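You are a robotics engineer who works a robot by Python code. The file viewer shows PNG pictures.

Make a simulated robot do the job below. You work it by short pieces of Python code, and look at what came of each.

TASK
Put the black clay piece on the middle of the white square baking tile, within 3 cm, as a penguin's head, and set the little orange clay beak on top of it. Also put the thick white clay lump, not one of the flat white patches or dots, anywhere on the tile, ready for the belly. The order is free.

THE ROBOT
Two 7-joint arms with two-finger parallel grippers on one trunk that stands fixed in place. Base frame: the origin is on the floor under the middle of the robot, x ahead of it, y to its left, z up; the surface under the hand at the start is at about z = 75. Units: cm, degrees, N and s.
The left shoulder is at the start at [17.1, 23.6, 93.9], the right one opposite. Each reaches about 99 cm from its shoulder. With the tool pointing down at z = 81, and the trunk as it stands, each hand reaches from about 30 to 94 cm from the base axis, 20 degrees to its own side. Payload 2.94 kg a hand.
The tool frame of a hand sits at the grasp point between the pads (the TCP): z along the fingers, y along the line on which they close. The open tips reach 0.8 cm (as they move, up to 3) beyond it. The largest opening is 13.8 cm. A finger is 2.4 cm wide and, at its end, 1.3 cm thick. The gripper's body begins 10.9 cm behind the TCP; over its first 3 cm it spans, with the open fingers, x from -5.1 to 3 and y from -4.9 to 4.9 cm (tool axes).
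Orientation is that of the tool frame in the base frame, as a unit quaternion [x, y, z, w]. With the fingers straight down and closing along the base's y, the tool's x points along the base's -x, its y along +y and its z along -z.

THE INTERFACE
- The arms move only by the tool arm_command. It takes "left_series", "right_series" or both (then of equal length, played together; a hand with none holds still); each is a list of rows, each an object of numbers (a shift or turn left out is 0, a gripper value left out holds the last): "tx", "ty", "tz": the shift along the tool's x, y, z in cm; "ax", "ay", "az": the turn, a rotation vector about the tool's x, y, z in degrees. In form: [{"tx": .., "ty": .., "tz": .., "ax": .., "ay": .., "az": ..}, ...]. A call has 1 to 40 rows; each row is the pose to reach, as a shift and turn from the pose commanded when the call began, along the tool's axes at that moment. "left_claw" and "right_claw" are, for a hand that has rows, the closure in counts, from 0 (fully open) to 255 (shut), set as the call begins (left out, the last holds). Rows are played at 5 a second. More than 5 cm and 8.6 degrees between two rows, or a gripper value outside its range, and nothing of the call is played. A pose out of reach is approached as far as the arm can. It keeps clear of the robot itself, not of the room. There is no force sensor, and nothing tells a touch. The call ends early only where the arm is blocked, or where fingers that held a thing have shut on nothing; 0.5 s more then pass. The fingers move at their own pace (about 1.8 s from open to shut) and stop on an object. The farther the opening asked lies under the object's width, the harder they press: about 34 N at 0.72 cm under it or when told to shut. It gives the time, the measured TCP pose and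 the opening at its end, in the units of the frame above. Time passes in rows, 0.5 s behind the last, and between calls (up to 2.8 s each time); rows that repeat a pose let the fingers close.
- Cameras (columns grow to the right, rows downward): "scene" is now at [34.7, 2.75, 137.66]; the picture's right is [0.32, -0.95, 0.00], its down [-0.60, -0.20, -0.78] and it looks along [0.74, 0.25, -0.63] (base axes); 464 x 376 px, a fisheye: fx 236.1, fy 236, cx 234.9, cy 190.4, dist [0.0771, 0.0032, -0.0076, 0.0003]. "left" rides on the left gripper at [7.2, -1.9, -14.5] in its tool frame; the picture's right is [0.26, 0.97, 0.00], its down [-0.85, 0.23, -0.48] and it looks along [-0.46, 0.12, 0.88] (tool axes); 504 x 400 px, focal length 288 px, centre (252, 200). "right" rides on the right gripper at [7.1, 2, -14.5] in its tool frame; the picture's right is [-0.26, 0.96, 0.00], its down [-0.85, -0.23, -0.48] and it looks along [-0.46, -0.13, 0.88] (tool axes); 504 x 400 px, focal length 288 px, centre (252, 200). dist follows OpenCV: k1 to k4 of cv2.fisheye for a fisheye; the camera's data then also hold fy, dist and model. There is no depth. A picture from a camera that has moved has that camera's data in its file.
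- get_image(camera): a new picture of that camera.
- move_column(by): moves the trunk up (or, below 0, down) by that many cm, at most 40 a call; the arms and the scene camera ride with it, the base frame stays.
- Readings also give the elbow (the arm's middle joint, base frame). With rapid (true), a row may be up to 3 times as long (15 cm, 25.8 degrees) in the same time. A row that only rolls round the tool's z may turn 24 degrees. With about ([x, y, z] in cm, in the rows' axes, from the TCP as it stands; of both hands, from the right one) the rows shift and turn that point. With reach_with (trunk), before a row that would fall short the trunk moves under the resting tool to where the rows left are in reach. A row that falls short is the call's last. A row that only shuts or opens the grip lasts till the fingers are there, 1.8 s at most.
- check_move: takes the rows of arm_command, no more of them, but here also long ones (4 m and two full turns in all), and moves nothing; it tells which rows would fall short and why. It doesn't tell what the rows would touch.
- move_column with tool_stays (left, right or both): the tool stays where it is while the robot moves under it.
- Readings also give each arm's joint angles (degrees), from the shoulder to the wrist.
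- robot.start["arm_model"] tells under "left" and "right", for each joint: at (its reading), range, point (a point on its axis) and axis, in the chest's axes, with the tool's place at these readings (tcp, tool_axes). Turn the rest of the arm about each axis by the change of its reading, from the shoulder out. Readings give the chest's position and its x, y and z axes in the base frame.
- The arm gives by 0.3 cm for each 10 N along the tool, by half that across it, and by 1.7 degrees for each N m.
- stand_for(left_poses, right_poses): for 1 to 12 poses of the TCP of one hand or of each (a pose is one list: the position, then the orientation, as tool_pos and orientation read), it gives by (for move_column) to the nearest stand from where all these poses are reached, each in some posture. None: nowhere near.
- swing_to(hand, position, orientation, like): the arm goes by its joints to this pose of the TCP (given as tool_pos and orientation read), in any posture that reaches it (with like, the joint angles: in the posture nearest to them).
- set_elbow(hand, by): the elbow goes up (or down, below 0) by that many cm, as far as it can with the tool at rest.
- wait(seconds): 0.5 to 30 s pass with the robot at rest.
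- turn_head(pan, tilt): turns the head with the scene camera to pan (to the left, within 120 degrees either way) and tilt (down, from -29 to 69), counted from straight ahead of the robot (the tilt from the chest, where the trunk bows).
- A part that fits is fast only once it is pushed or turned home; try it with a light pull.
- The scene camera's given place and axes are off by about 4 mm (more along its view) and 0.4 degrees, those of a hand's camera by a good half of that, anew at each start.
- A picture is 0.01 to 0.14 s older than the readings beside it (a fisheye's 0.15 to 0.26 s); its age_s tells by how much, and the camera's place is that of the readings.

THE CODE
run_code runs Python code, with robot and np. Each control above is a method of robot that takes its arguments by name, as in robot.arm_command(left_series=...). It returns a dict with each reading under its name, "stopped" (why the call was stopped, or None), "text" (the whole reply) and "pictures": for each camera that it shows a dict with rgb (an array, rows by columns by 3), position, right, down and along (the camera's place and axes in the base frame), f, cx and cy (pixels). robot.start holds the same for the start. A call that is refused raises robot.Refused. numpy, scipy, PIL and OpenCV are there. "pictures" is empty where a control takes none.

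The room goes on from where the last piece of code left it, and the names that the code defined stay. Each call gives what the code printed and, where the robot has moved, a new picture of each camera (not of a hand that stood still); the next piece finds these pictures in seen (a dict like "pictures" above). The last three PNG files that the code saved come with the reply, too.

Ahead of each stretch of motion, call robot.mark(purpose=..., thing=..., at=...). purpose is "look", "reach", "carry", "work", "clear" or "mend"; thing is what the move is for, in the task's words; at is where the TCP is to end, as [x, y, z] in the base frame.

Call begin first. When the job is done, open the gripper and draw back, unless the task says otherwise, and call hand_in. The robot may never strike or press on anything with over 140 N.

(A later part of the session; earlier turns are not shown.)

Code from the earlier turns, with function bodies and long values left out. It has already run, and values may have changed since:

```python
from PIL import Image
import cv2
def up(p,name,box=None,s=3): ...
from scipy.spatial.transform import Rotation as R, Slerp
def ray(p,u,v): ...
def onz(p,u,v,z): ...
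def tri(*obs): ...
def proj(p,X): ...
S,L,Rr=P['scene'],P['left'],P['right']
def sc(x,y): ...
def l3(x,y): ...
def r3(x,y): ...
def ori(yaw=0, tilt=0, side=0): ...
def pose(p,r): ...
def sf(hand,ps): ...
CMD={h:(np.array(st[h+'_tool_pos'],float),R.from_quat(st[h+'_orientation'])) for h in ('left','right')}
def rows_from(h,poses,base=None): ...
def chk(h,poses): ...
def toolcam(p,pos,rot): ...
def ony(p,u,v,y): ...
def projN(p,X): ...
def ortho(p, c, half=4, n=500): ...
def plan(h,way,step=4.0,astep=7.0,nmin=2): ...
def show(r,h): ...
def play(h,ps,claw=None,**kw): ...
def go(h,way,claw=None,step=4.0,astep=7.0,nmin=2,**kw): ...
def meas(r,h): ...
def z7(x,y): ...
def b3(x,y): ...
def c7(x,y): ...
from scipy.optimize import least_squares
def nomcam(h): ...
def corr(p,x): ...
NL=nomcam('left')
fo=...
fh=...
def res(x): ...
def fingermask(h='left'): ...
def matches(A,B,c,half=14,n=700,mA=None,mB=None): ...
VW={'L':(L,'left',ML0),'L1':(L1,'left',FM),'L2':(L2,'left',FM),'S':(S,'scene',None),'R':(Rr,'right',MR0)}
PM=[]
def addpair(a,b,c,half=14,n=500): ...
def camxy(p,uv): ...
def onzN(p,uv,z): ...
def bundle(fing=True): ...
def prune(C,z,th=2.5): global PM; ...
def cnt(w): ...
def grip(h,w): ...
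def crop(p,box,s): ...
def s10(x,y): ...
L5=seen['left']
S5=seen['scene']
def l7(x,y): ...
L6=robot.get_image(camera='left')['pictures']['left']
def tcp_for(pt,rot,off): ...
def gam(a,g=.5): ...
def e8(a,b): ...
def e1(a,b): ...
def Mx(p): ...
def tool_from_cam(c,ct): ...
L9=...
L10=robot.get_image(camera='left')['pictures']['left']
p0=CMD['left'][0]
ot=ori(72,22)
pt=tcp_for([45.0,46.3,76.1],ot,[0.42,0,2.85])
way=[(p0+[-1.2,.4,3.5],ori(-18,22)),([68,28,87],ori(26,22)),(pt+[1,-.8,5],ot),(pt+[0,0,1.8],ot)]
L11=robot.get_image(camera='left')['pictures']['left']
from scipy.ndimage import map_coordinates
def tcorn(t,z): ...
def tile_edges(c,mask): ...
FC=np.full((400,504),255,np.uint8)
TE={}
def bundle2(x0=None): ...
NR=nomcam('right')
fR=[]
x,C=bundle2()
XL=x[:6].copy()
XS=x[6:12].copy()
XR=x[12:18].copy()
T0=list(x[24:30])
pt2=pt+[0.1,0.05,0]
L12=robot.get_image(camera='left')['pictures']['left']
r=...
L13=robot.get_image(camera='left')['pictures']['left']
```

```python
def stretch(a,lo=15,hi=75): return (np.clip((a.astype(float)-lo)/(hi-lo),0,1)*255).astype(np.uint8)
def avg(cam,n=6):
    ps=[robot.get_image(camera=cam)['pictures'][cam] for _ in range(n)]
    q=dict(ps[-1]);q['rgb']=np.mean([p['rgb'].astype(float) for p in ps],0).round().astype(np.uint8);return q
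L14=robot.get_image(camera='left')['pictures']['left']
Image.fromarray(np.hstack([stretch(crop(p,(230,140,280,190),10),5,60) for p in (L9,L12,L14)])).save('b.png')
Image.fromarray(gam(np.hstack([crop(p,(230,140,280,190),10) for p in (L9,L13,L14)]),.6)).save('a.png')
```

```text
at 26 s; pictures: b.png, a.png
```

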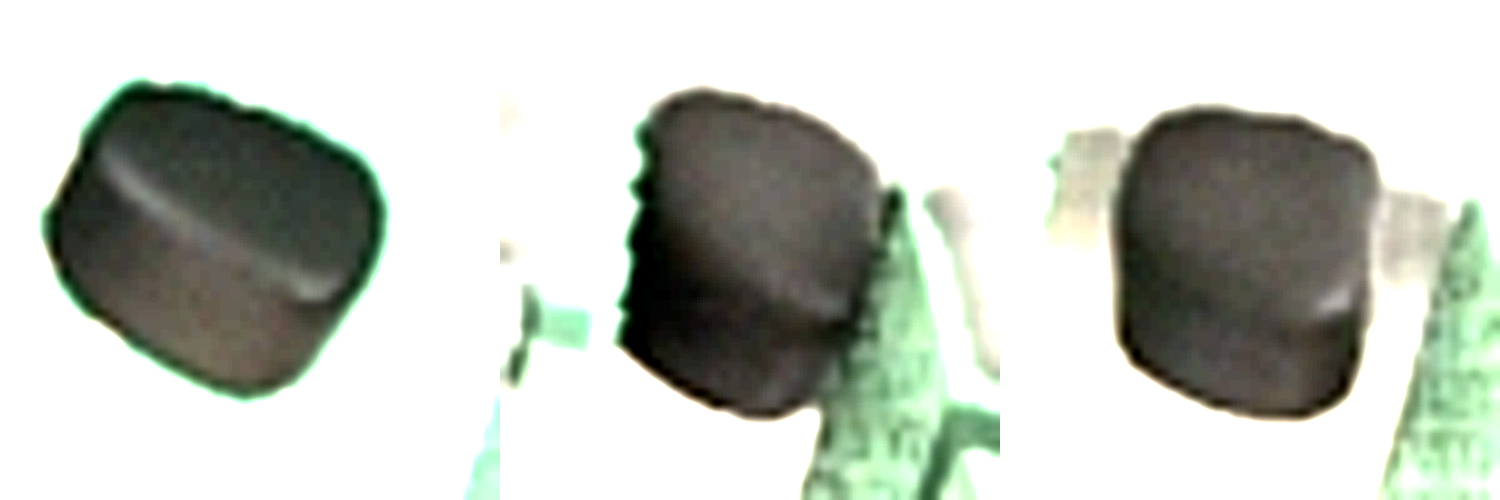

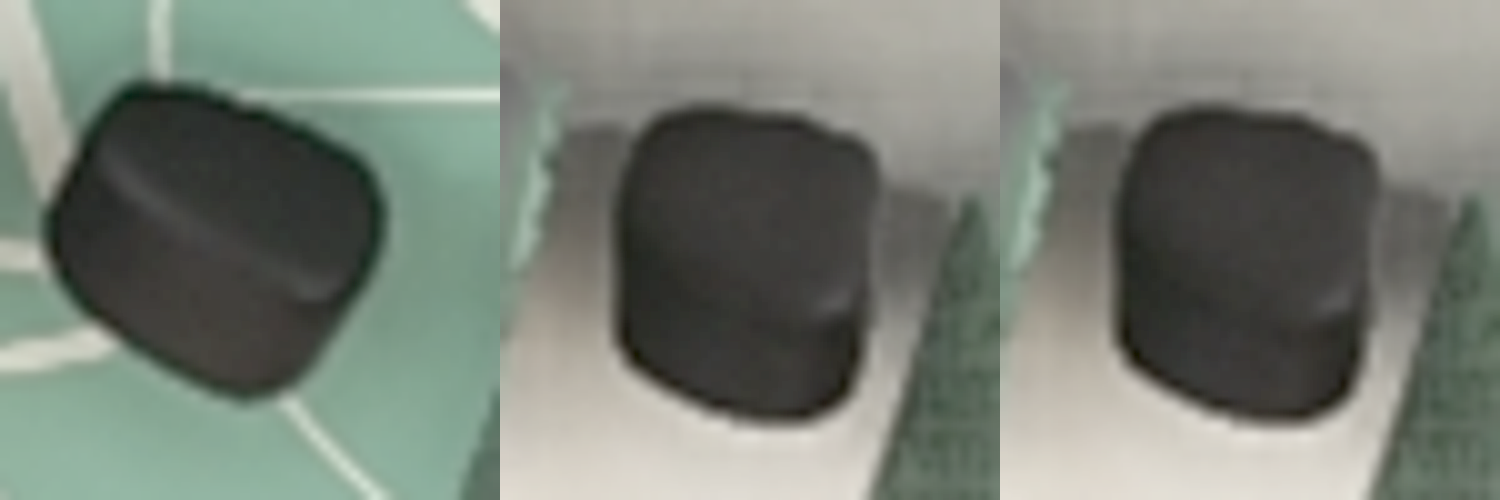

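```python
def campose(h,p,rot):
    ct=corr(NL,XL) if h=='left' else corr(NR,XR);q=dict(ct);q['position']=np.array(p)+rot.apply(ct['position'])
    for k in('right','down','along'):q[k]=rot.apply(ct[k])
    return q
BK=onz(corr(L14,XL),254.3,166,76.4);print(BK)
p0,o0=CMD['left']
for az in (75,90):
 for yaw,tilt,side in [(130,10,15),(145,0,15),(145,10,15),(160,10,12),(130,0,25),(145,0,25)]:
  for sg in (1,):
    o=ori(yaw+az-75,tilt,sg*side);cp=BK+np.array([27*np.cos(np.radians(az)),27*np.sin(np.radians(az)),18.5])
    p=cp-o.apply(NL['position']);c=campose('left',p,o)
    way=[(p0+[-.3,-.8,4.0],o0),(p0*.6+p*.4+[0,0,6],Slerp([0,1],R.concatenate([o0,o]))(.45)),(p,o)]
    ps=plan('left',way)
    print(az,yaw,tilt,side,p,o.apply([0,0,1]),proj(c,BK),len(ps),chk('left',ps)[:110])
print('table edge',onz(C['L'],500,142,75),onz(C['L'],355,350,75))
```

```text
[45.01 46.81 76.4 ]
75 130 10 15 [41.66 76.52 82.84] [-0.31 -0.04 -0.95] [ 781.89 -333.73] 12 every row is in reach
75 145 0 15 [42.9  72.44 81.39] [-0.15 -0.21 -0.97] [568.55 -23.74] 14 every row is in reach
75 145 10 15 [41.07 73.72 82.84] [-0.29 -0.12 -0.95] [647.   -91.63] 14 every row is in reach
75 160 10 12 [41.42 71.55 82.57] [-0.23 -0.14 -0.96] [581.63  48.61] 16 every row is in reach
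75 130 0 25 [41.36 73.36 82.56] [-0.32 -0.27 -0.91] [ 517.93 -184.98] 13 every row is in reach
75 145 0 25 [41.6  70.59 82.56] [-0.24 -0.35 -0.91] [479.3  -35.18] 14 every row is in reach
90 130 10 15 [34.08 74.64 82.84] [-0.29 -0.12 -0.95] [ 781.89 -333.73] 14 every row is in reach
90 145 0 15 [36.34 71.02 81.39] [-0.09 -0.24 -0.97] [568.55 -23.74] 16 every row is in reach
90 145 10 15 [34.23 71.78 82.84] [-0.25 -0.19 -0.95] [647.   -91.63] 16 every row is in reach
90 160 10 12 [35.14 69.78 82.57] [-0.19 -0.19 -0.96] [581.63  48.61] 18 every row is in reach
90 130 0 25 [34.61 71.51 82.56] [-0.24 -0.35 -0.91] [ 517.93 -184.98] 14 every row is in reach
90 145 0 25 [35.56 68.89 82.56] [-0.14 -0.4  -0.91] [479.3  -35.18] 16 every row is in reach
table edge [38.43 65.1  75.  ] [88.64 65.38 75.  ]
at 26 s; pictures: scene
```

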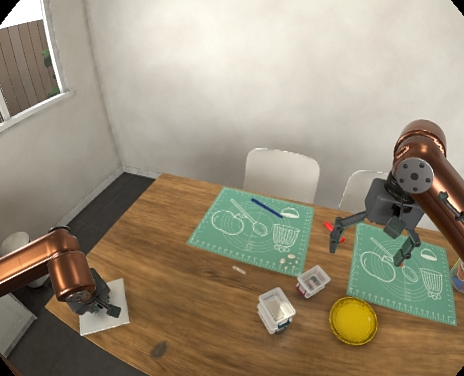

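```python
for az in (75,85):
 for yaw,tilt,side in [(165,12,22),(175,15,15),(175,10,22),(185,15,12),(195,15,8),(170,20,22)]:
    o=ori(yaw+az-75,tilt,side);cp=BK+np.array([27*np.cos(np.radians(az)),27*np.sin(np.radians(az)),17])
    p=cp-o.apply(NL['position']);c=campose('left',p,o)
    way=[(p0+[-.3,-.8,4.0],o0),(p0*.6+p*.4+[0,0,6],Slerp([0,1],R.concatenate([o0,o]))(.45)),(p,o)]
    ps=plan('left',way,4,8)
    print(az,yaw,tilt,side,p,o.apply([0,0,1]),proj(c,BK),len(ps),chk('left',ps)[:130])
```

```text
75 165 12 22 [40.78 68.45 82.44] [-0.28 -0.31 -0.91] [491.11  61.26] 15 every row is in reach
75 175 15 15 [41.1  68.23 82.21] [-0.27 -0.24 -0.93] [501.12 118.41] 16 every row is in reach
75 175 10 22 [42.11 66.53 82.11] [-0.19 -0.36 -0.91] [441.24 120.24] 16 every row is in reach
75 185 15 12 [41.94 67.12 81.95] [-0.23 -0.23 -0.94] [468.21 167.2 ] 17 every row is in reach
75 195 15 8 [42.77 66.38 81.65] [-0.21 -0.2  -0.96] [441.18 208.93] 18 every row is in reach
75 170 20 22 [39.8  67.73 83.9 ] [-0.38 -0.31 -0.87] [489.1   59.72] 16 every row is in reach
85 165 12 22 [37.09 67.38 82.44] [-0.22 -0.36 -0.91] [491.11  61.26] 16 every row is in reach
85 175 15 15 [37.44 67.23 82.21] [-0.23 -0.28 -0.93] [501.12 118.41] 17 every row is in reach
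85 175 10 22 [38.73 65.73 82.11] [-0.13 -0.39 -0.91] [441.24 120.24] 18 every row is in reach
85 185 15 12 [38.46 66.27 81.95] [-0.19 -0.27 -0.94] [468.21 167.2 ] 18 every row is in reach
85 195 15 8 [39.41 65.69 81.65] [-0.17 -0.23 -0.96] [441.18 208.93] 19 every row is in reach
85 170 20 22 [36.25 66.51 83.9 ] [-0.32 -0.37 -0.87] [489.1   59.72] 17 every row is in reach
at 26 s; pictures: scene
```

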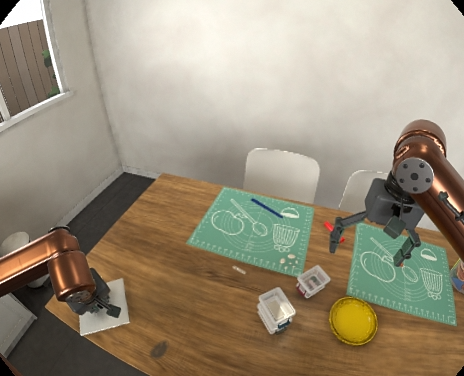

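```python
print('room corner',onz(C['S'],124,171,0))
az=72;o=ori(177,10,22);cp=BK+np.array([27*np.cos(np.radians(az)),27*np.sin(np.radians(az)),17])
p=cp-o.apply(NL['position']);print(p,proj(campose('left',p,o),BK))
way=[(p0+[-.25,-.75,3.6],o0),(p0*.6+p*.4+[0,0,4.5],Slerp([0,1],R.concatenate([o0,o]))(.42)),(p,o)]
ps=plan('left',way,3.5,8);c=chk('left',ps);print(c,[np.round(q[0]-p0,1) for q in ps[:3]])
if c.startswith('every') and onz(C['S'],124,171,0)[1]>120:
    robot.mark(purpose='clear',thing='black clay piece',at=[round(float(v),1) for v in p])
    r=play('left',ps);r15=r
```

```text
room corner [188.64 183.96   0.  ]
[43.69 65.79 82.11] [420.68 141.56]
every row is in reach [array([-0.1, -0.5,  2. ]), array([-0.3, -0.7,  3.9]), array([-0.3,  0.1,  4.6])]
t 29.9 stopped None | pos [43.59, 66.01, 81.97] cmd [43.69 65.79 82.11] angerr 0.32 w 2.58 q [115.9, 119.5, -101.5, 65.3, -61.0, 112.2, -29.4] elbow [16.55, 60.23, 101.76] chest [13.1, 0.1, 91.0]
at 30 s; pictures: scene, left
```

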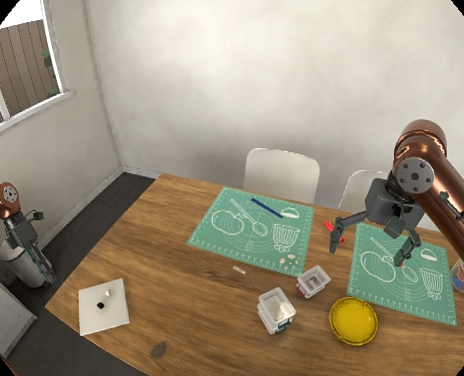

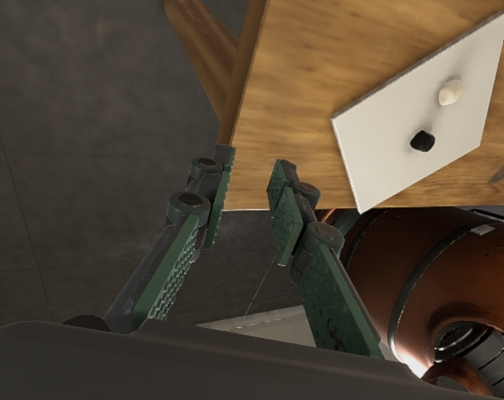

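```python
L15=seen['left'];S15=seen['scene']
def upright(c,X,half=2.5,n=600,grid=True):
    X=np.array(X,float);d=X-c['position'];d/=np.linalg.norm(d);rt=np.cross(d,[0,0,1]);rt/=np.linalg.norm(rt);u=np.cross(rt,d)
    g=np.linspace(-half,half,n);W=X+g[None,:,None]*rt-g[:,None,None]*u
    uv=projN(c,W).astype(np.float32);im=cv2.remap(np.ascontiguousarray(c['rgb']),uv[...,0],uv[...,1],cv2.INTER_CUBIC)
    for k in range(-int(half),int(half)+1):
        q=int(round((half-k)/(2*half)*(n-1)))
        cv2.line(im,(q,0),(q,8 if k else 25),(255,0,0),1);cv2.line(im,(0,q),(8 if k else 25,q),(255,0,0),1)
    return im
for n,p_ in [('L14',L14),('L15',L15)]:
    VW[n]=(p_,'left',FC);TE[n]=tile_edges(corr(p_,XL),FC if n=='L14' else None);print(n,len(TE[n]))
x,C=bundle2();XL=x[:6].copy();XS=x[6:12].copy();XR=x[12:18].copy();T0=list(x[24:30])
BK,e=tri((C['L14'],254.3,166),(C['L15'],422.5,140.5));print(BK,e)
Image.fromarray(gam(np.hstack([upright(C[n],BK,2,700) for n in('L14','L15')]),.55)).save('a.png')
for t in (12,16,20,24):
  for yw in (55,70,85):
    o1=ori(-10,t);o2=ori(yw,t);a=tcp_for([87.9,-39.4,75.5],o1,[.6,0,2.8]);b=tcp_for([BK[0],BK[1],77.6],o2,[.6,0,2.8])
    print(t,yw,chk('right',[(a+[-3,0.5,6],o1),(a,o1),(a+[-3,1,6],o1),([68,0,95],ori(30,t)),(b+[1,-3,5],o2),(b+[0,0,1.5],o2),(b,o2)])[:160])
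```

```text
L14 27
L15 42
[[-0.1   0.17  0.01 -0.15  0.15 -0.02]
 [ 0.24 -0.25 -0.18  0.13 -0.37 -0.13]
 [ 0.02 -0.07 -0.14  0.06  0.09 -0.02]
 [ 0.78  2.97  3.39  1.19  0.17 75.27]
 [45.24 46.72 -1.85 15.08 75.71  0.09]] sd z 0.12245498046047254 0.10677933246203367 sd diff 0.11340987081646904 rms 0.4291071862924794
[45.02 46.62 76.4 ] [0.07, 0.07]
12 55 every row is in reach
12 70 every row is in reach
12 85 every row is in reach
16 55 every row is in reach
16 70 every row is in reach
16 85 every row is in reach
20 55 every row is in reach
20 70 every row is in reach
20 85 every row is in reach
24 55 every row is in reach
24 70 every row is in reach
24 85 every row is in reach
at 30 s; pictures: scene, a.png
```

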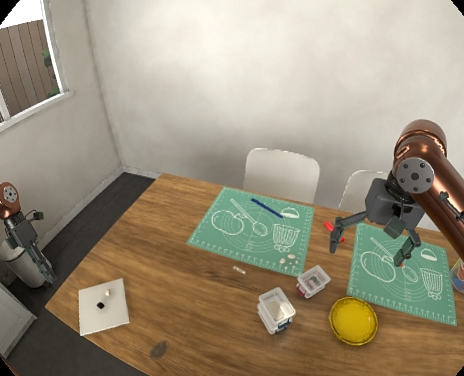

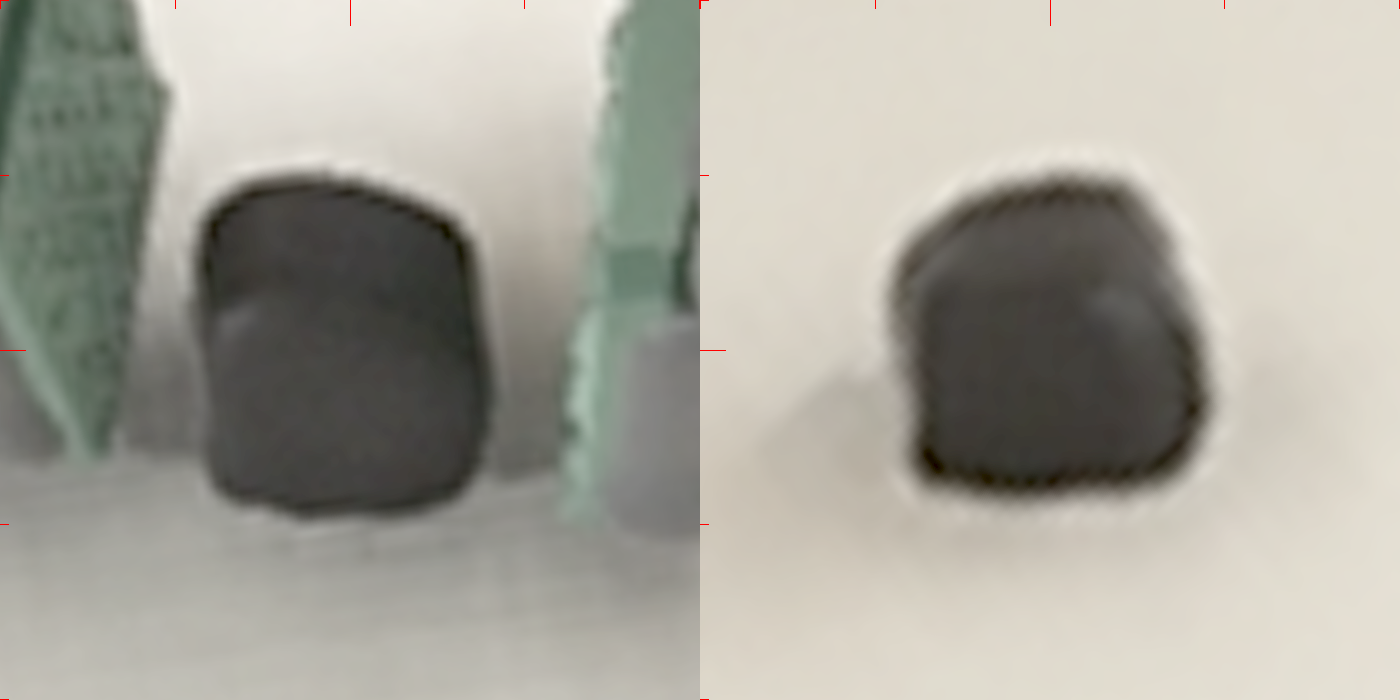

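```python
TE['L15']=[(k,False,u) for k,n_,u in TE['L15']]
BE=onz(C['R'],143,260,75.6);print(BE)
o1=ori(-15,12);a=tcp_for(BE,o1,[.4,0,2.8])
hov=a+[-2.2,0.6,5.0]
ps=plan('right',[([80,-31.5,92],ori(-9,8)),(hov,o1)]);c=chk('right',ps+[(a,o1)]);print(c)
if c.startswith('every'):
    robot.mark(purpose='reach',thing='little orange clay beak',at=[round(float(v),1) for v in a])
    r=play('right',ps,cnt(3.0));r16=r
```

```text
[ 87.74 -39.11  75.6 ]
every row is in reach
t 32.6 stopped None | pos [85.32, -38.39, 83.5] cmd [ 85.36 -38.46  83.42] angerr 0.06 w 3.0 q [119.0, 69.0, -84.0, 73.6, 97.1, -87.3, 45.7] elbow [45.58, -46.13, 103.65] chest [13.09, 0.02, 91.1]
at 33 s; pictures: scene, right
```

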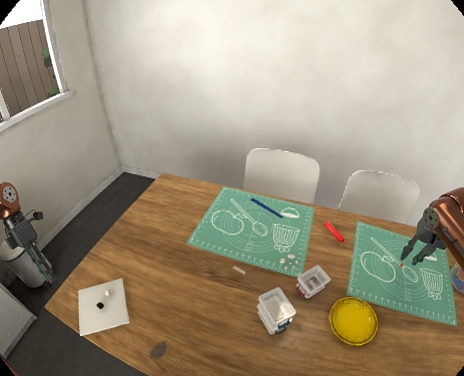

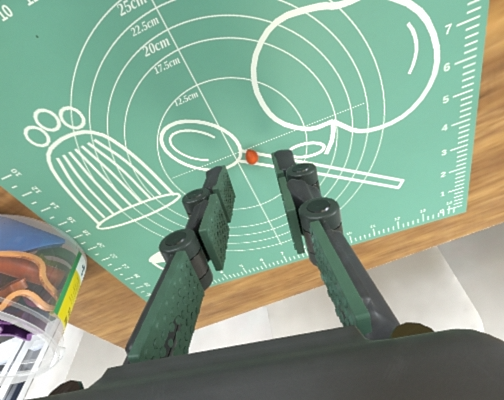

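```python
R1=seen['right'];S16=seen['scene']
up(R1,'a.png',(160,130,340,290),7)
up(R1,'b.png',(232,137,272,177),20)
Image.fromarray(np.hstack([upright(p,BE,2,500) for p in(C['R'],corr(R1,XR),corr(S16,XS))])).save('c.png')
```

```text
at 33 s; pictures: a.png, b.png, c.png
```

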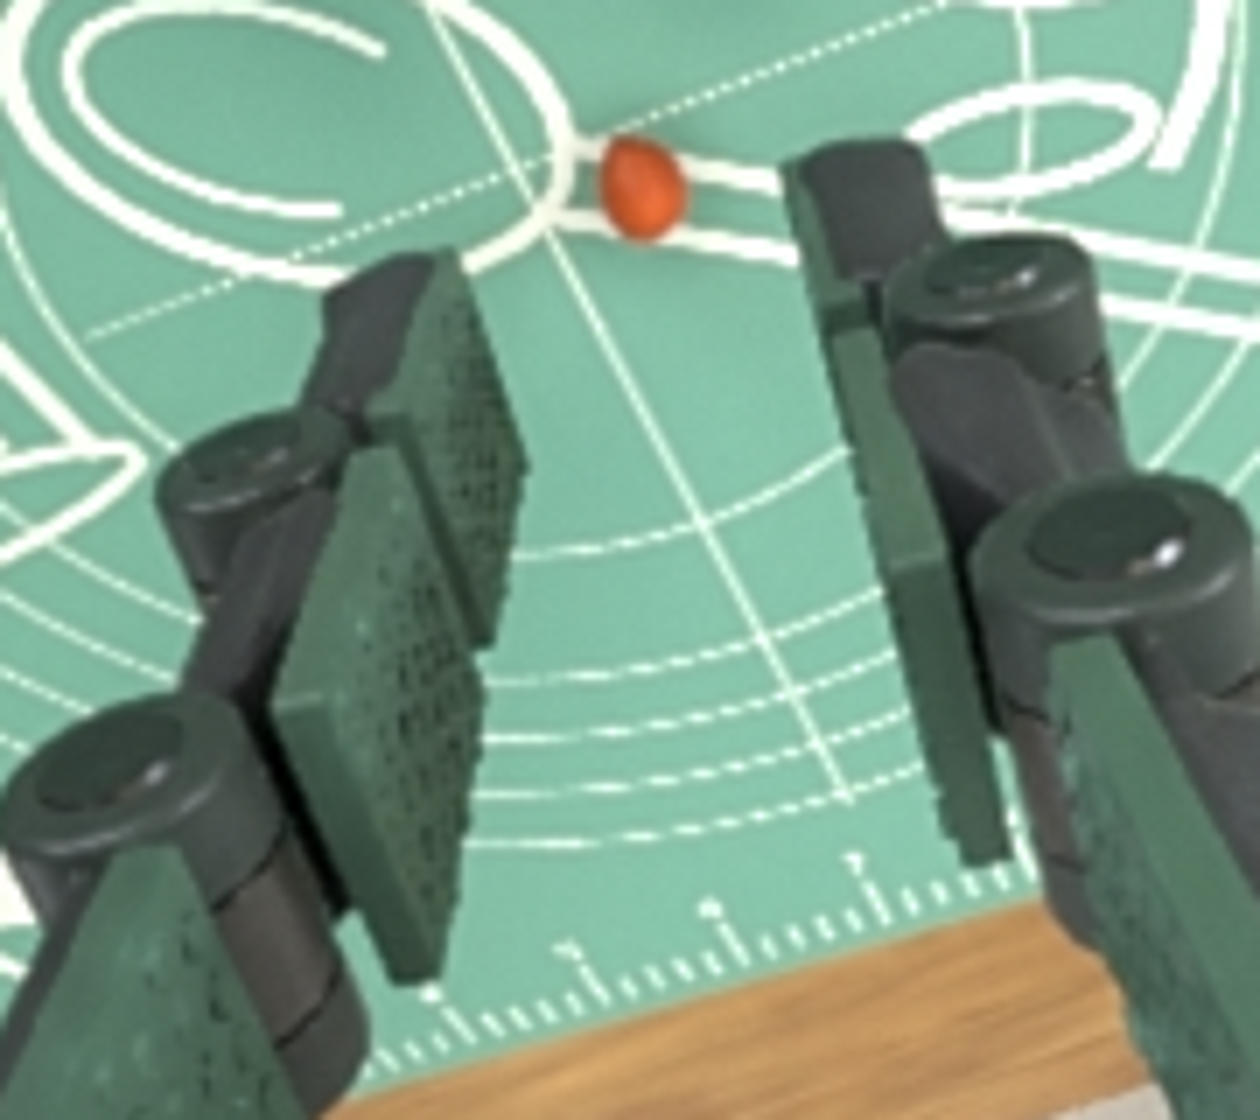

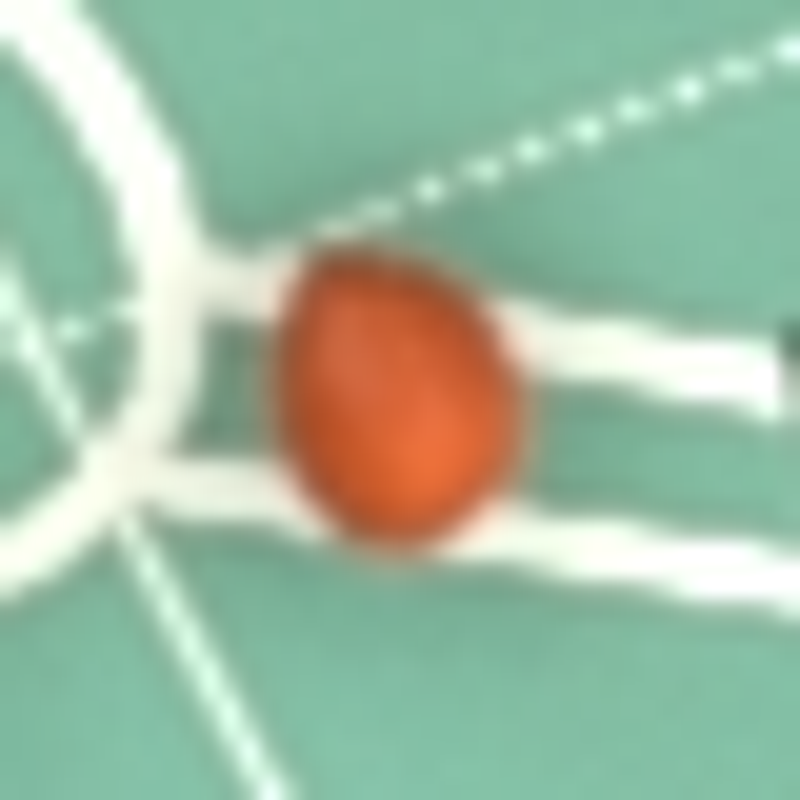

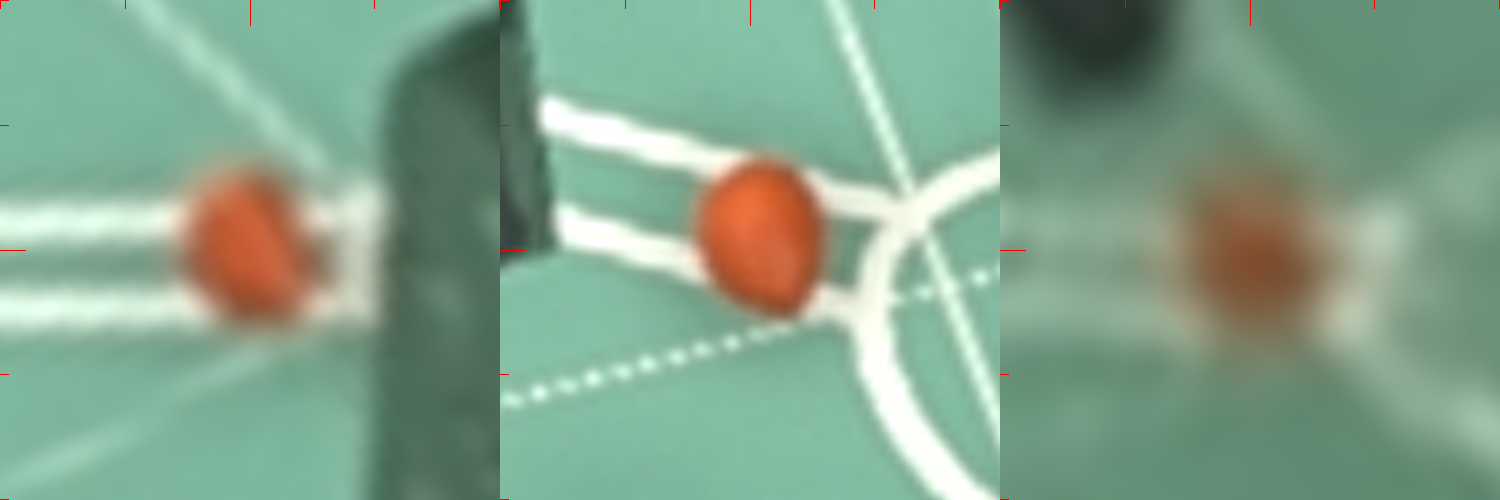

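```python
def q7(a,b): return (160+a/7-.5,130+b/7-.5)
fR=[(q7(782,163),1,1,0,3.0),(q7(456,250),1,-1,0,3.0),(q7(529,462),-1,-1,0,3.0),(q7(494,645),-1,-1,1,3.0),(q7(405,410),1,-1,1,3.0),
    (r3(410,602)[1:],1,-1,0,13.82),(r3(459,692)[1:],-1,-1,0,13.82),(r3(395,797)[1:],-1,-1,1,13.82),(r3(1111,425)[1:],1,1,0,13.82),(r3(1120,545)[1:],-1,1,0,13.82),(r3(1205,617)[1:],-1,1,1,13.82)]
FR=np.full((400,504),255,np.uint8);cv2.fillPoly(FR,[np.array([[200,165],[235,145],[300,145],[345,200],[400,315],[504,325],[504,400],[0,400],[0,210],[90,210],[150,235]])],0)
cv2.fillPoly(FR,[np.array([[200,275],[470,212],[490,0],[504,0],[504,400],[200,400]])],0)
VW['R1']=(R1,'right',FR);VW['S16']=(S16,'scene',None)
addpair('R1','R',[88,-36,75.1],14,600);addpair('R1','S16',[86,-34,75.1],16,350)
C['R1']=corr(R1,XR);C['S16']=corr(S16,XS);prune(C,75.15,6)
x,C=bundle2();XL=x[:6].copy();XS=x[6:12].copy();XR=x[12:18].copy();T0=list(x[24:30]);print(x[30:].reshape(-1,6)[-2:])
print(tri((C['R'],123+410/20-.5,240+408/20-.5),(C['R1'],232+393/20-.5,137+402/20-.5)))
pa,ra=tool_from_cam(C['R1'],corr(NR,XR));print(pa,CMD['right'][0],np.degrees((ra*CMD['right'][1].inv()).as_rotvec()))
BE=onz(C['R1'],232+393/20-.5,137+402/20-.5,x[23]+.45);print(BE)
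Image.fromarray(np.hstack([ortho(C[p],BE,2) for p in('R','R1','S16')])).save('a.png')
```

```text
R1 R 37
R1 S16 5
L1 L2 40 40 0.19
L1 L 8 8 0.32
L1 S 6 6 0.23
L2 S 5 5 0.15
L S 16 16 0.27
R S 13 13 0.23
L1 L 7 7 0.56
L8 L1 40 40 0.47
L8 L2 40 40 0.52
L8 S 10 10 0.27
L8 R 11 11 0.79
L9 L8 40 40 0.21
L9 L2 32 32 0.89
R1 R 37 37 0.85
R1 S16 4 5 0.53
[[-0.08  0.17  0.09 -0.15  0.08 -0.02]
 [ 0.23 -0.24 -0.4   0.17 -0.32 -0.1 ]
 [-0.12 -0.15 -0.27  0.05  0.02  0.05]
 [ 0.78  2.95  3.38  1.17  0.13 75.16]
 [45.28 46.78 -1.9  15.03 75.68  0.39]] sd z 0.10687344526428218 0.09118571802206608 sd diff 0.0987084436676939 rms 0.5235417273172556
[[ 0.03 -0.01  0.06 -0.    0.03  0.01]
 [-0.01 -0.    0.01  0.02 -0.03  0.  ]]
(array([ 87.6 , -39.29,  75.66]), [0.01, 0.01])
[ 85.42 -38.47  83.6 ] [ 85.36 -38.46  83.42] [-0.   -0.13 -0.13]
[ 87.64 -39.31  75.61]
at 33 s; pictures: a.png
```

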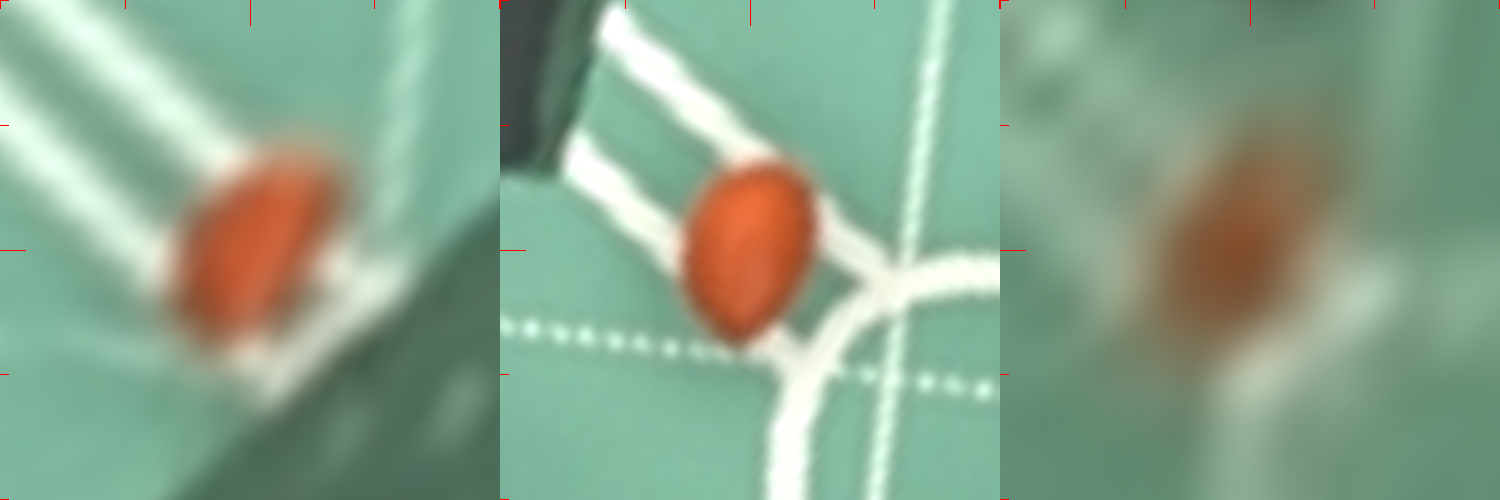

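```python
offR=(pa+ra.apply([0,0,3]))-(CMD['right'][0]+CMD['right'][1].apply([0,0,3]));print(offR)
o1=ori(-8,12);BE=np.array([87.62,-39.3,75.65])
a=tcp_for(BE,o1,[.3,0,2.82]);print(a);a=a-np.array([offR[0],offR[1],0.1])
ps=plan('right',[(a+[-.3,.05,1.5],o1),(a,o1)],1.8,6);c=chk('right',ps);print(c)
if c.startswith('every'):
    r=play('right',ps);r17=r
    R2=robot.get_image(camera='right')['pictures']['right']
    up(R2,'b.png',(205,125,295,205),12)
```

```text
[ 0.06 -0.01  0.18]
[ 87.33 -39.26  78.47]
every row is in reach
t 34.2 stopped None | pos [87.15, -39.21, 78.39] cmd [ 87.27 -39.25  78.37] angerr 0.25 w 3.0 q [113.7, 67.2, -83.1, 70.3, 96.2, -82.7, 36.3] elbow [46.96, -46.3, 100.79] chest [13.09, 0.02, 91.1]
at 34 s; pictures: scene, right, b.png
```

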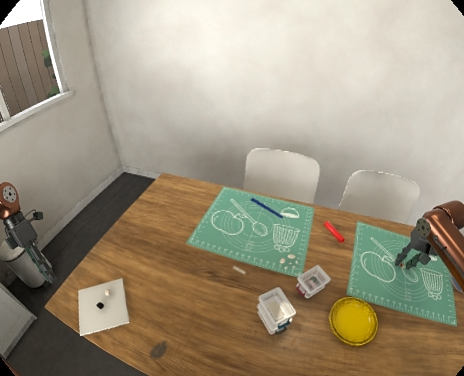

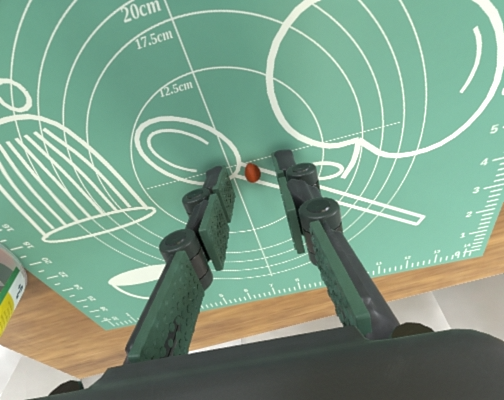

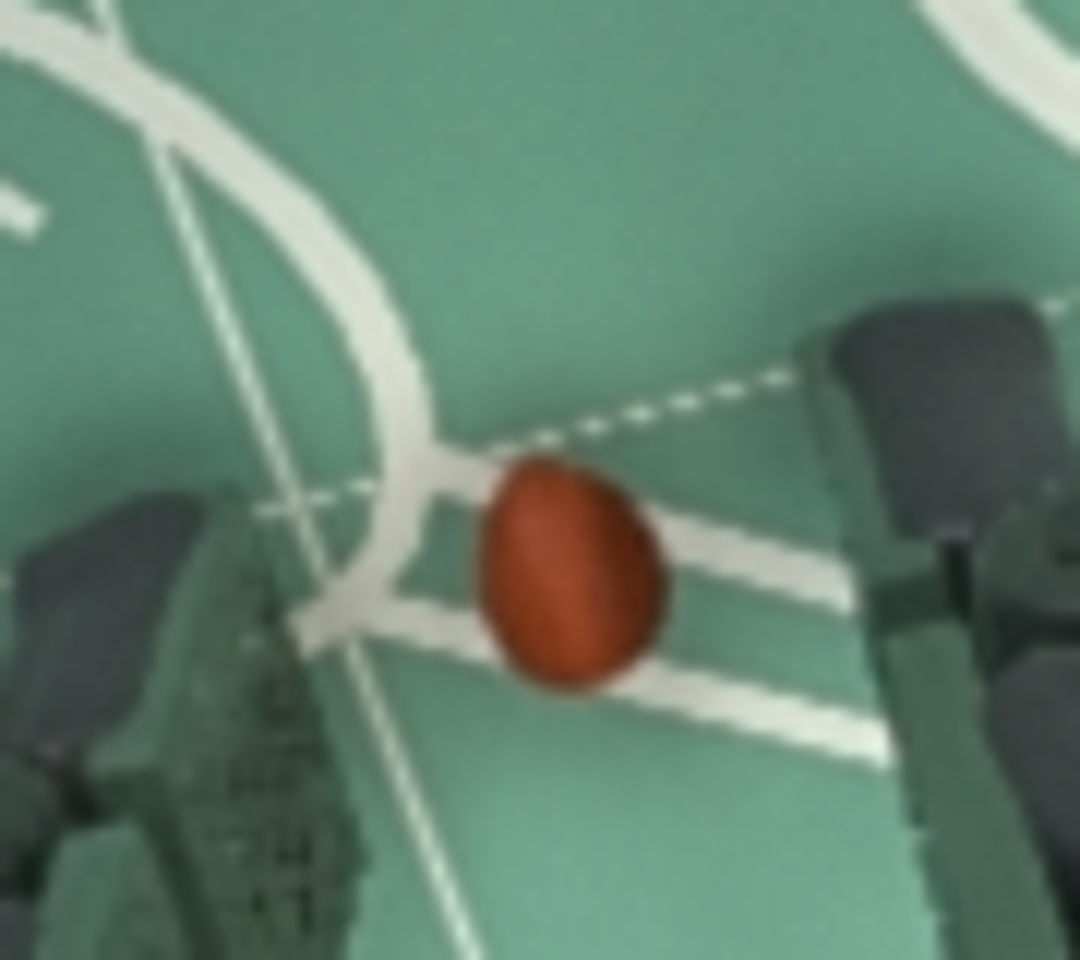

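```python
VW['R2']=(R2,'right',FR);addpair('R2','R1',[87,-38,75.15],12,700);C['R2']=corr(R2,XR)
x,C=bundle2();XL=x[:6].copy();XS=x[6:12].copy();XR=x[12:18].copy();T0=list(x[24:30])
pa,ra=tool_from_cam(C['R2'],corr(NR,XR));print(pa,'low corner',pa+ra.apply([1.17,0,3]))
def blob(p,box,fn,s=8):
    im=crop(p,box,s).astype(float);m=fn(im).astype(np.uint8)
    cs,_=cv2.findContours(m,cv2.RETR_EXTERNAL,cv2.CHAIN_APPROX_NONE);c=max(cs,key=cv2.contourArea)[:,0]
    M=cv2.moments(c);ce=np.array([M['m10'],M['m01']])/M['m00']
    return (c+.5)/s-.5+box[:2],(ce+.5)/s-.5+box[:2]
orange=lambda im:(im[...,0]-im[...,1]>18)
co,ce=blob(R2,(235,155,270,190),orange)
Xb=onz(C['R2'],*ce,x[23]+.5);Bt=ra.inv().apply(Xb-pa);print(ce,Xb,Bt)
cr=corr(NR,XR);d=Bt-cr['position'];dist=np.linalg.norm(d);d/=dist
pts=np.array([ray(cr,*u)[0]+ray(cr,*u)[1]*dist/(ray(cr,*u)[1]@d) for u in co]);print(pts.min(0),pts.max(0),np.ptp(pts,axis=0))
Image.fromarray(np.hstack([upright(C[n],Xb,1.5,600) for n in('R1','R2')])).save('a.png')
```

```text
R2 R1 45
[[-0.08  0.17  0.1  -0.15  0.09 -0.01]
 [ 0.23 -0.23 -0.4   0.18 -0.31 -0.09]
 [-0.12 -0.14 -0.28  0.07  0.02  0.06]
 [ 0.78  2.94  3.38  1.17  0.13 75.14]
 [45.28 46.78 -1.91 15.03 75.68  0.39]] sd z 0.10283953541322445 0.09095697151325374 sd diff 0.09629862841205976 rms 0.5074671355727143
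[ 87.19 -39.27  78.48] low corner [ 86.67 -39.2   75.3 ]
[251.76 172.54] [ 87.59 -39.3   75.64] [0.19 0.03 2.86]
[-0.4  -0.47  2.62] [0.81 0.55 3.12] [1.21 1.02 0.5 ]
at 34 s; pictures: a.png
```

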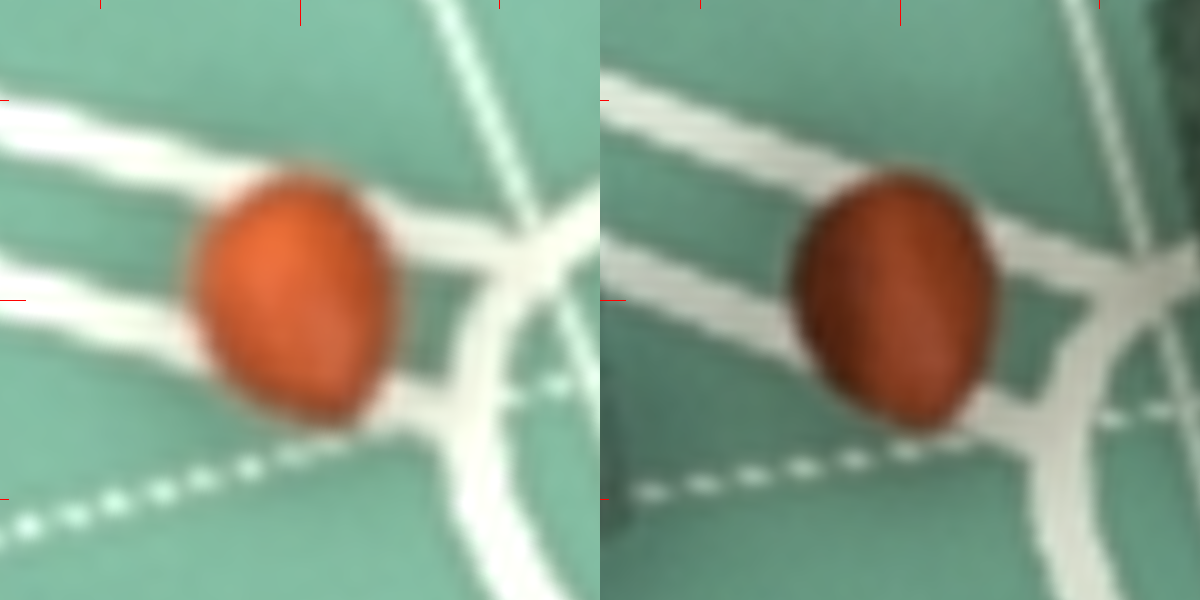

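```python
a2=CMD['right'][0]+np.array([0.28,-0.02,-0.07])
r=play('right',[(a2,o1)])
R3=robot.get_image(camera='right')['pictures']['right']
r=play('right',[(a2,o1)],239);r18=r
R4=robot.get_image(camera='right')['pictures']['right']
Image.fromarray(np.hstack([crop(p,(215,130,285,200),7) for p in (R2,R3,R4)])).save('b.png')
```

```text
t 35.0 stopped None | pos [87.48, -39.25, 78.36] cmd [ 87.55 -39.27  78.3 ] angerr 0.33 w 3.0 q [113.6, 66.5, -83.0, 68.9, 96.1, -82.7, 35.7] elbow [47.26, -45.66, 100.45] chest [13.09, 0.02, 91.1]
t 35.7 stopped None | pos [87.47, -39.22, 78.29] cmd [ 87.55 -39.27  78.3 ] angerr 0.27 w 0.83 q [113.6, 66.5, -83.1, 69.1, 96.1, -82.7, 35.8] elbow [47.26, -45.66, 100.45] chest [13.09, 0.02, 91.1]
at 36 s; pictures: scene, right, b.png
```

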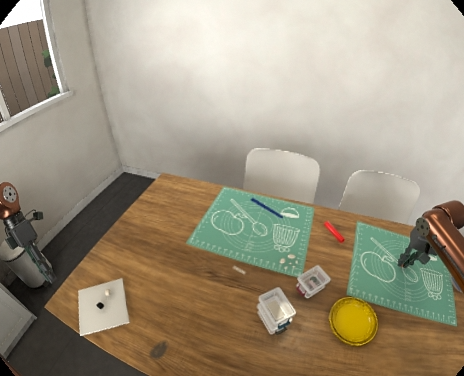

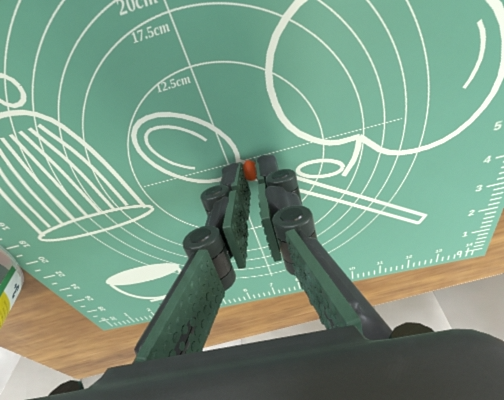

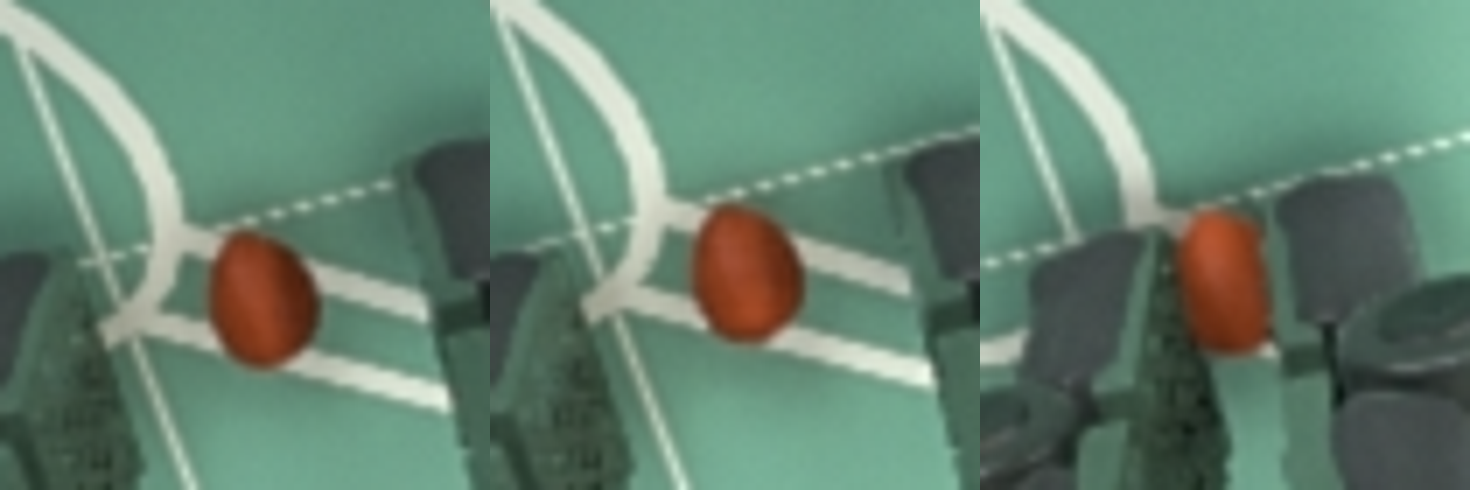

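```python
print('box top',tri((C['R'],)+r3(1272,92)[1:],(C['S'],)+sc(540,586)[1:]))
co4,ce4=blob(R4,(235,150,270,190),orange)
o2=ori(72,12);b=tcp_for([BK[0],BK[1],77.6],o2,[.45,-0.05,2.8]);print(b)
a2=CMD['right'][0]
robot.mark(purpose='carry',thing='little orange clay beak',at=[round(float(v),1) for v in b])
r=go('right',[(a2+[-1.0,.5,4.0],o1)],step=2.5)
R5=robot.get_image(camera='right')['pictures']['right'];co5,ce5=blob(R5,(235,150,270,190),orange);print(ce4,ce5,len(co4),len(co5))
way=[([81,-28,91],ori(2,12)),([68,0,95],ori(30,12)),([50,36,89],ori(64,12)),(b+[0.3,-0.6,4],o2),(b+[0,0,2.2],o2)]
ps=plan('right',way,4);c=chk('right',ps+[(b,o2)]);print(len(ps),c)
Image.fromarray(np.hstack([crop(p,(215,130,285,200),7) for p in (R4,R5)])).save('b.png')
if c.startswith('every') and np.linalg.norm(ce4-ce5)<1.5:
    r=play('right',ps);r19=r
```

```text
box top (array([64.57,  1.42, 84.36]), [0.13, 0.13])
[44.93 46.5  80.43]
t 37.0 stopped None | pos [86.34, -38.77, 82.33] cmd [ 86.55 -38.77  82.3 ] angerr 0.33 w 0.78 q [117.6, 67.9, -83.6, 70.6, 97.7, -85.8, 36.6] elbow [46.49, -45.98, 102.34] chest [13.1, 0.02, 91.08]
[249.3  169.82] [249.3  169.92] 435 416
27 every row is in reach
t 44.0 stopped None | pos [44.84, 46.32, 82.59] cmd [44.93 46.5  82.63] angerr 0.11 w 0.78 q [145.8, -16.5, -67.0, 48.1, 104.3, -83.0, 25.4] elbow [38.14, 6.05, 104.22] chest [13.06, 0.2, 91.15]
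at 44 s; pictures: scene, right, b.png
```

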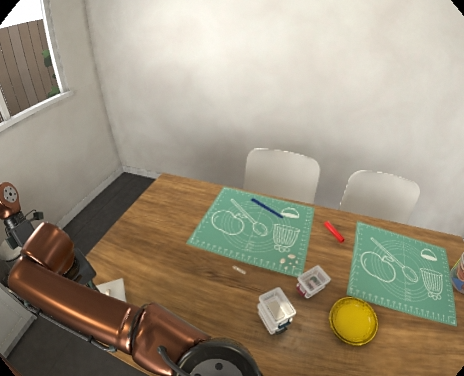

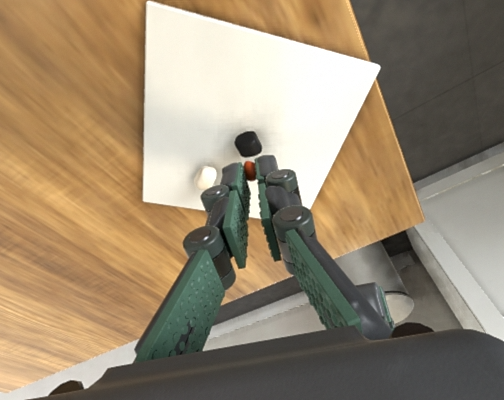

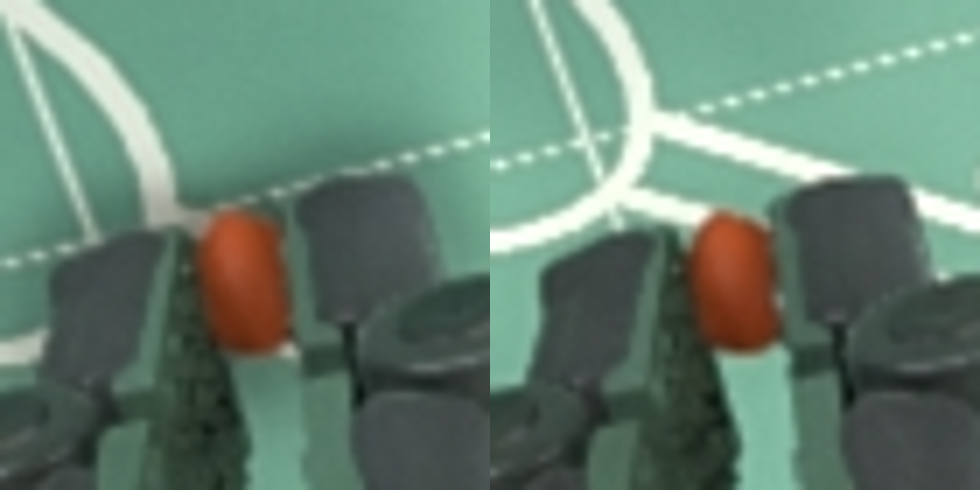

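```python
R6=seen['right'];L20=robot.get_image(camera='left')['pictures']['left']
FCR=np.full((400,504),255,np.uint8);cv2.fillPoly(FCR,[np.array([[190,160],[280,145],[310,185],[330,260],[390,280],[400,325],[504,325],[504,400],[0,400],[130,340]])],0)
VW['R6']=(R6,'right',FCR);TE['R6']=tile_edges(corr(R6,XR),FCR);print(len(TE['R6']))
VW['L20']=(L20,'left',None);TE['L20']=[(k,False,u) for k,n_,u in tile_edges(corr(L20,XL),None)];print(len(TE['L20']))
x,C=bundle2();XL=x[:6].copy();XS=x[6:12].copy();XR=x[12:18].copy();T0=list(x[24:30]);print(x[30:].reshape(-1,6)[-2:])
Image.fromarray(gam(np.hstack([upright(C[n],BK+[0,0,1.5],3,750) for n in('R6','L20')]),.6)).save('a.png')
up(L20,'b.png',None,2)
```

```text
34
40
[[-0.08  0.14  0.09 -0.2   0.13 -0.04]
 [ 0.26 -0.21 -0.4   0.18 -0.35 -0.11]
 [-0.12 -0.15 -0.24  0.04  0.06  0.04]
 [ 0.79  2.95  3.37  1.17  0.13 75.13]
 [45.25 46.76 -1.82 15.06 75.65  0.34]] sd z 0.0987789125226374 0.07921495680302054 sd diff 0.08856972716339437 rms 0.551475334844589
[[ 0.11  0.08  0.05 -0.04  0.06 -0.01]
 [ 0.06 -0.08 -0.03 -0.04  0.04  0.03]]
at 44 s; pictures: a.png, b.png
```

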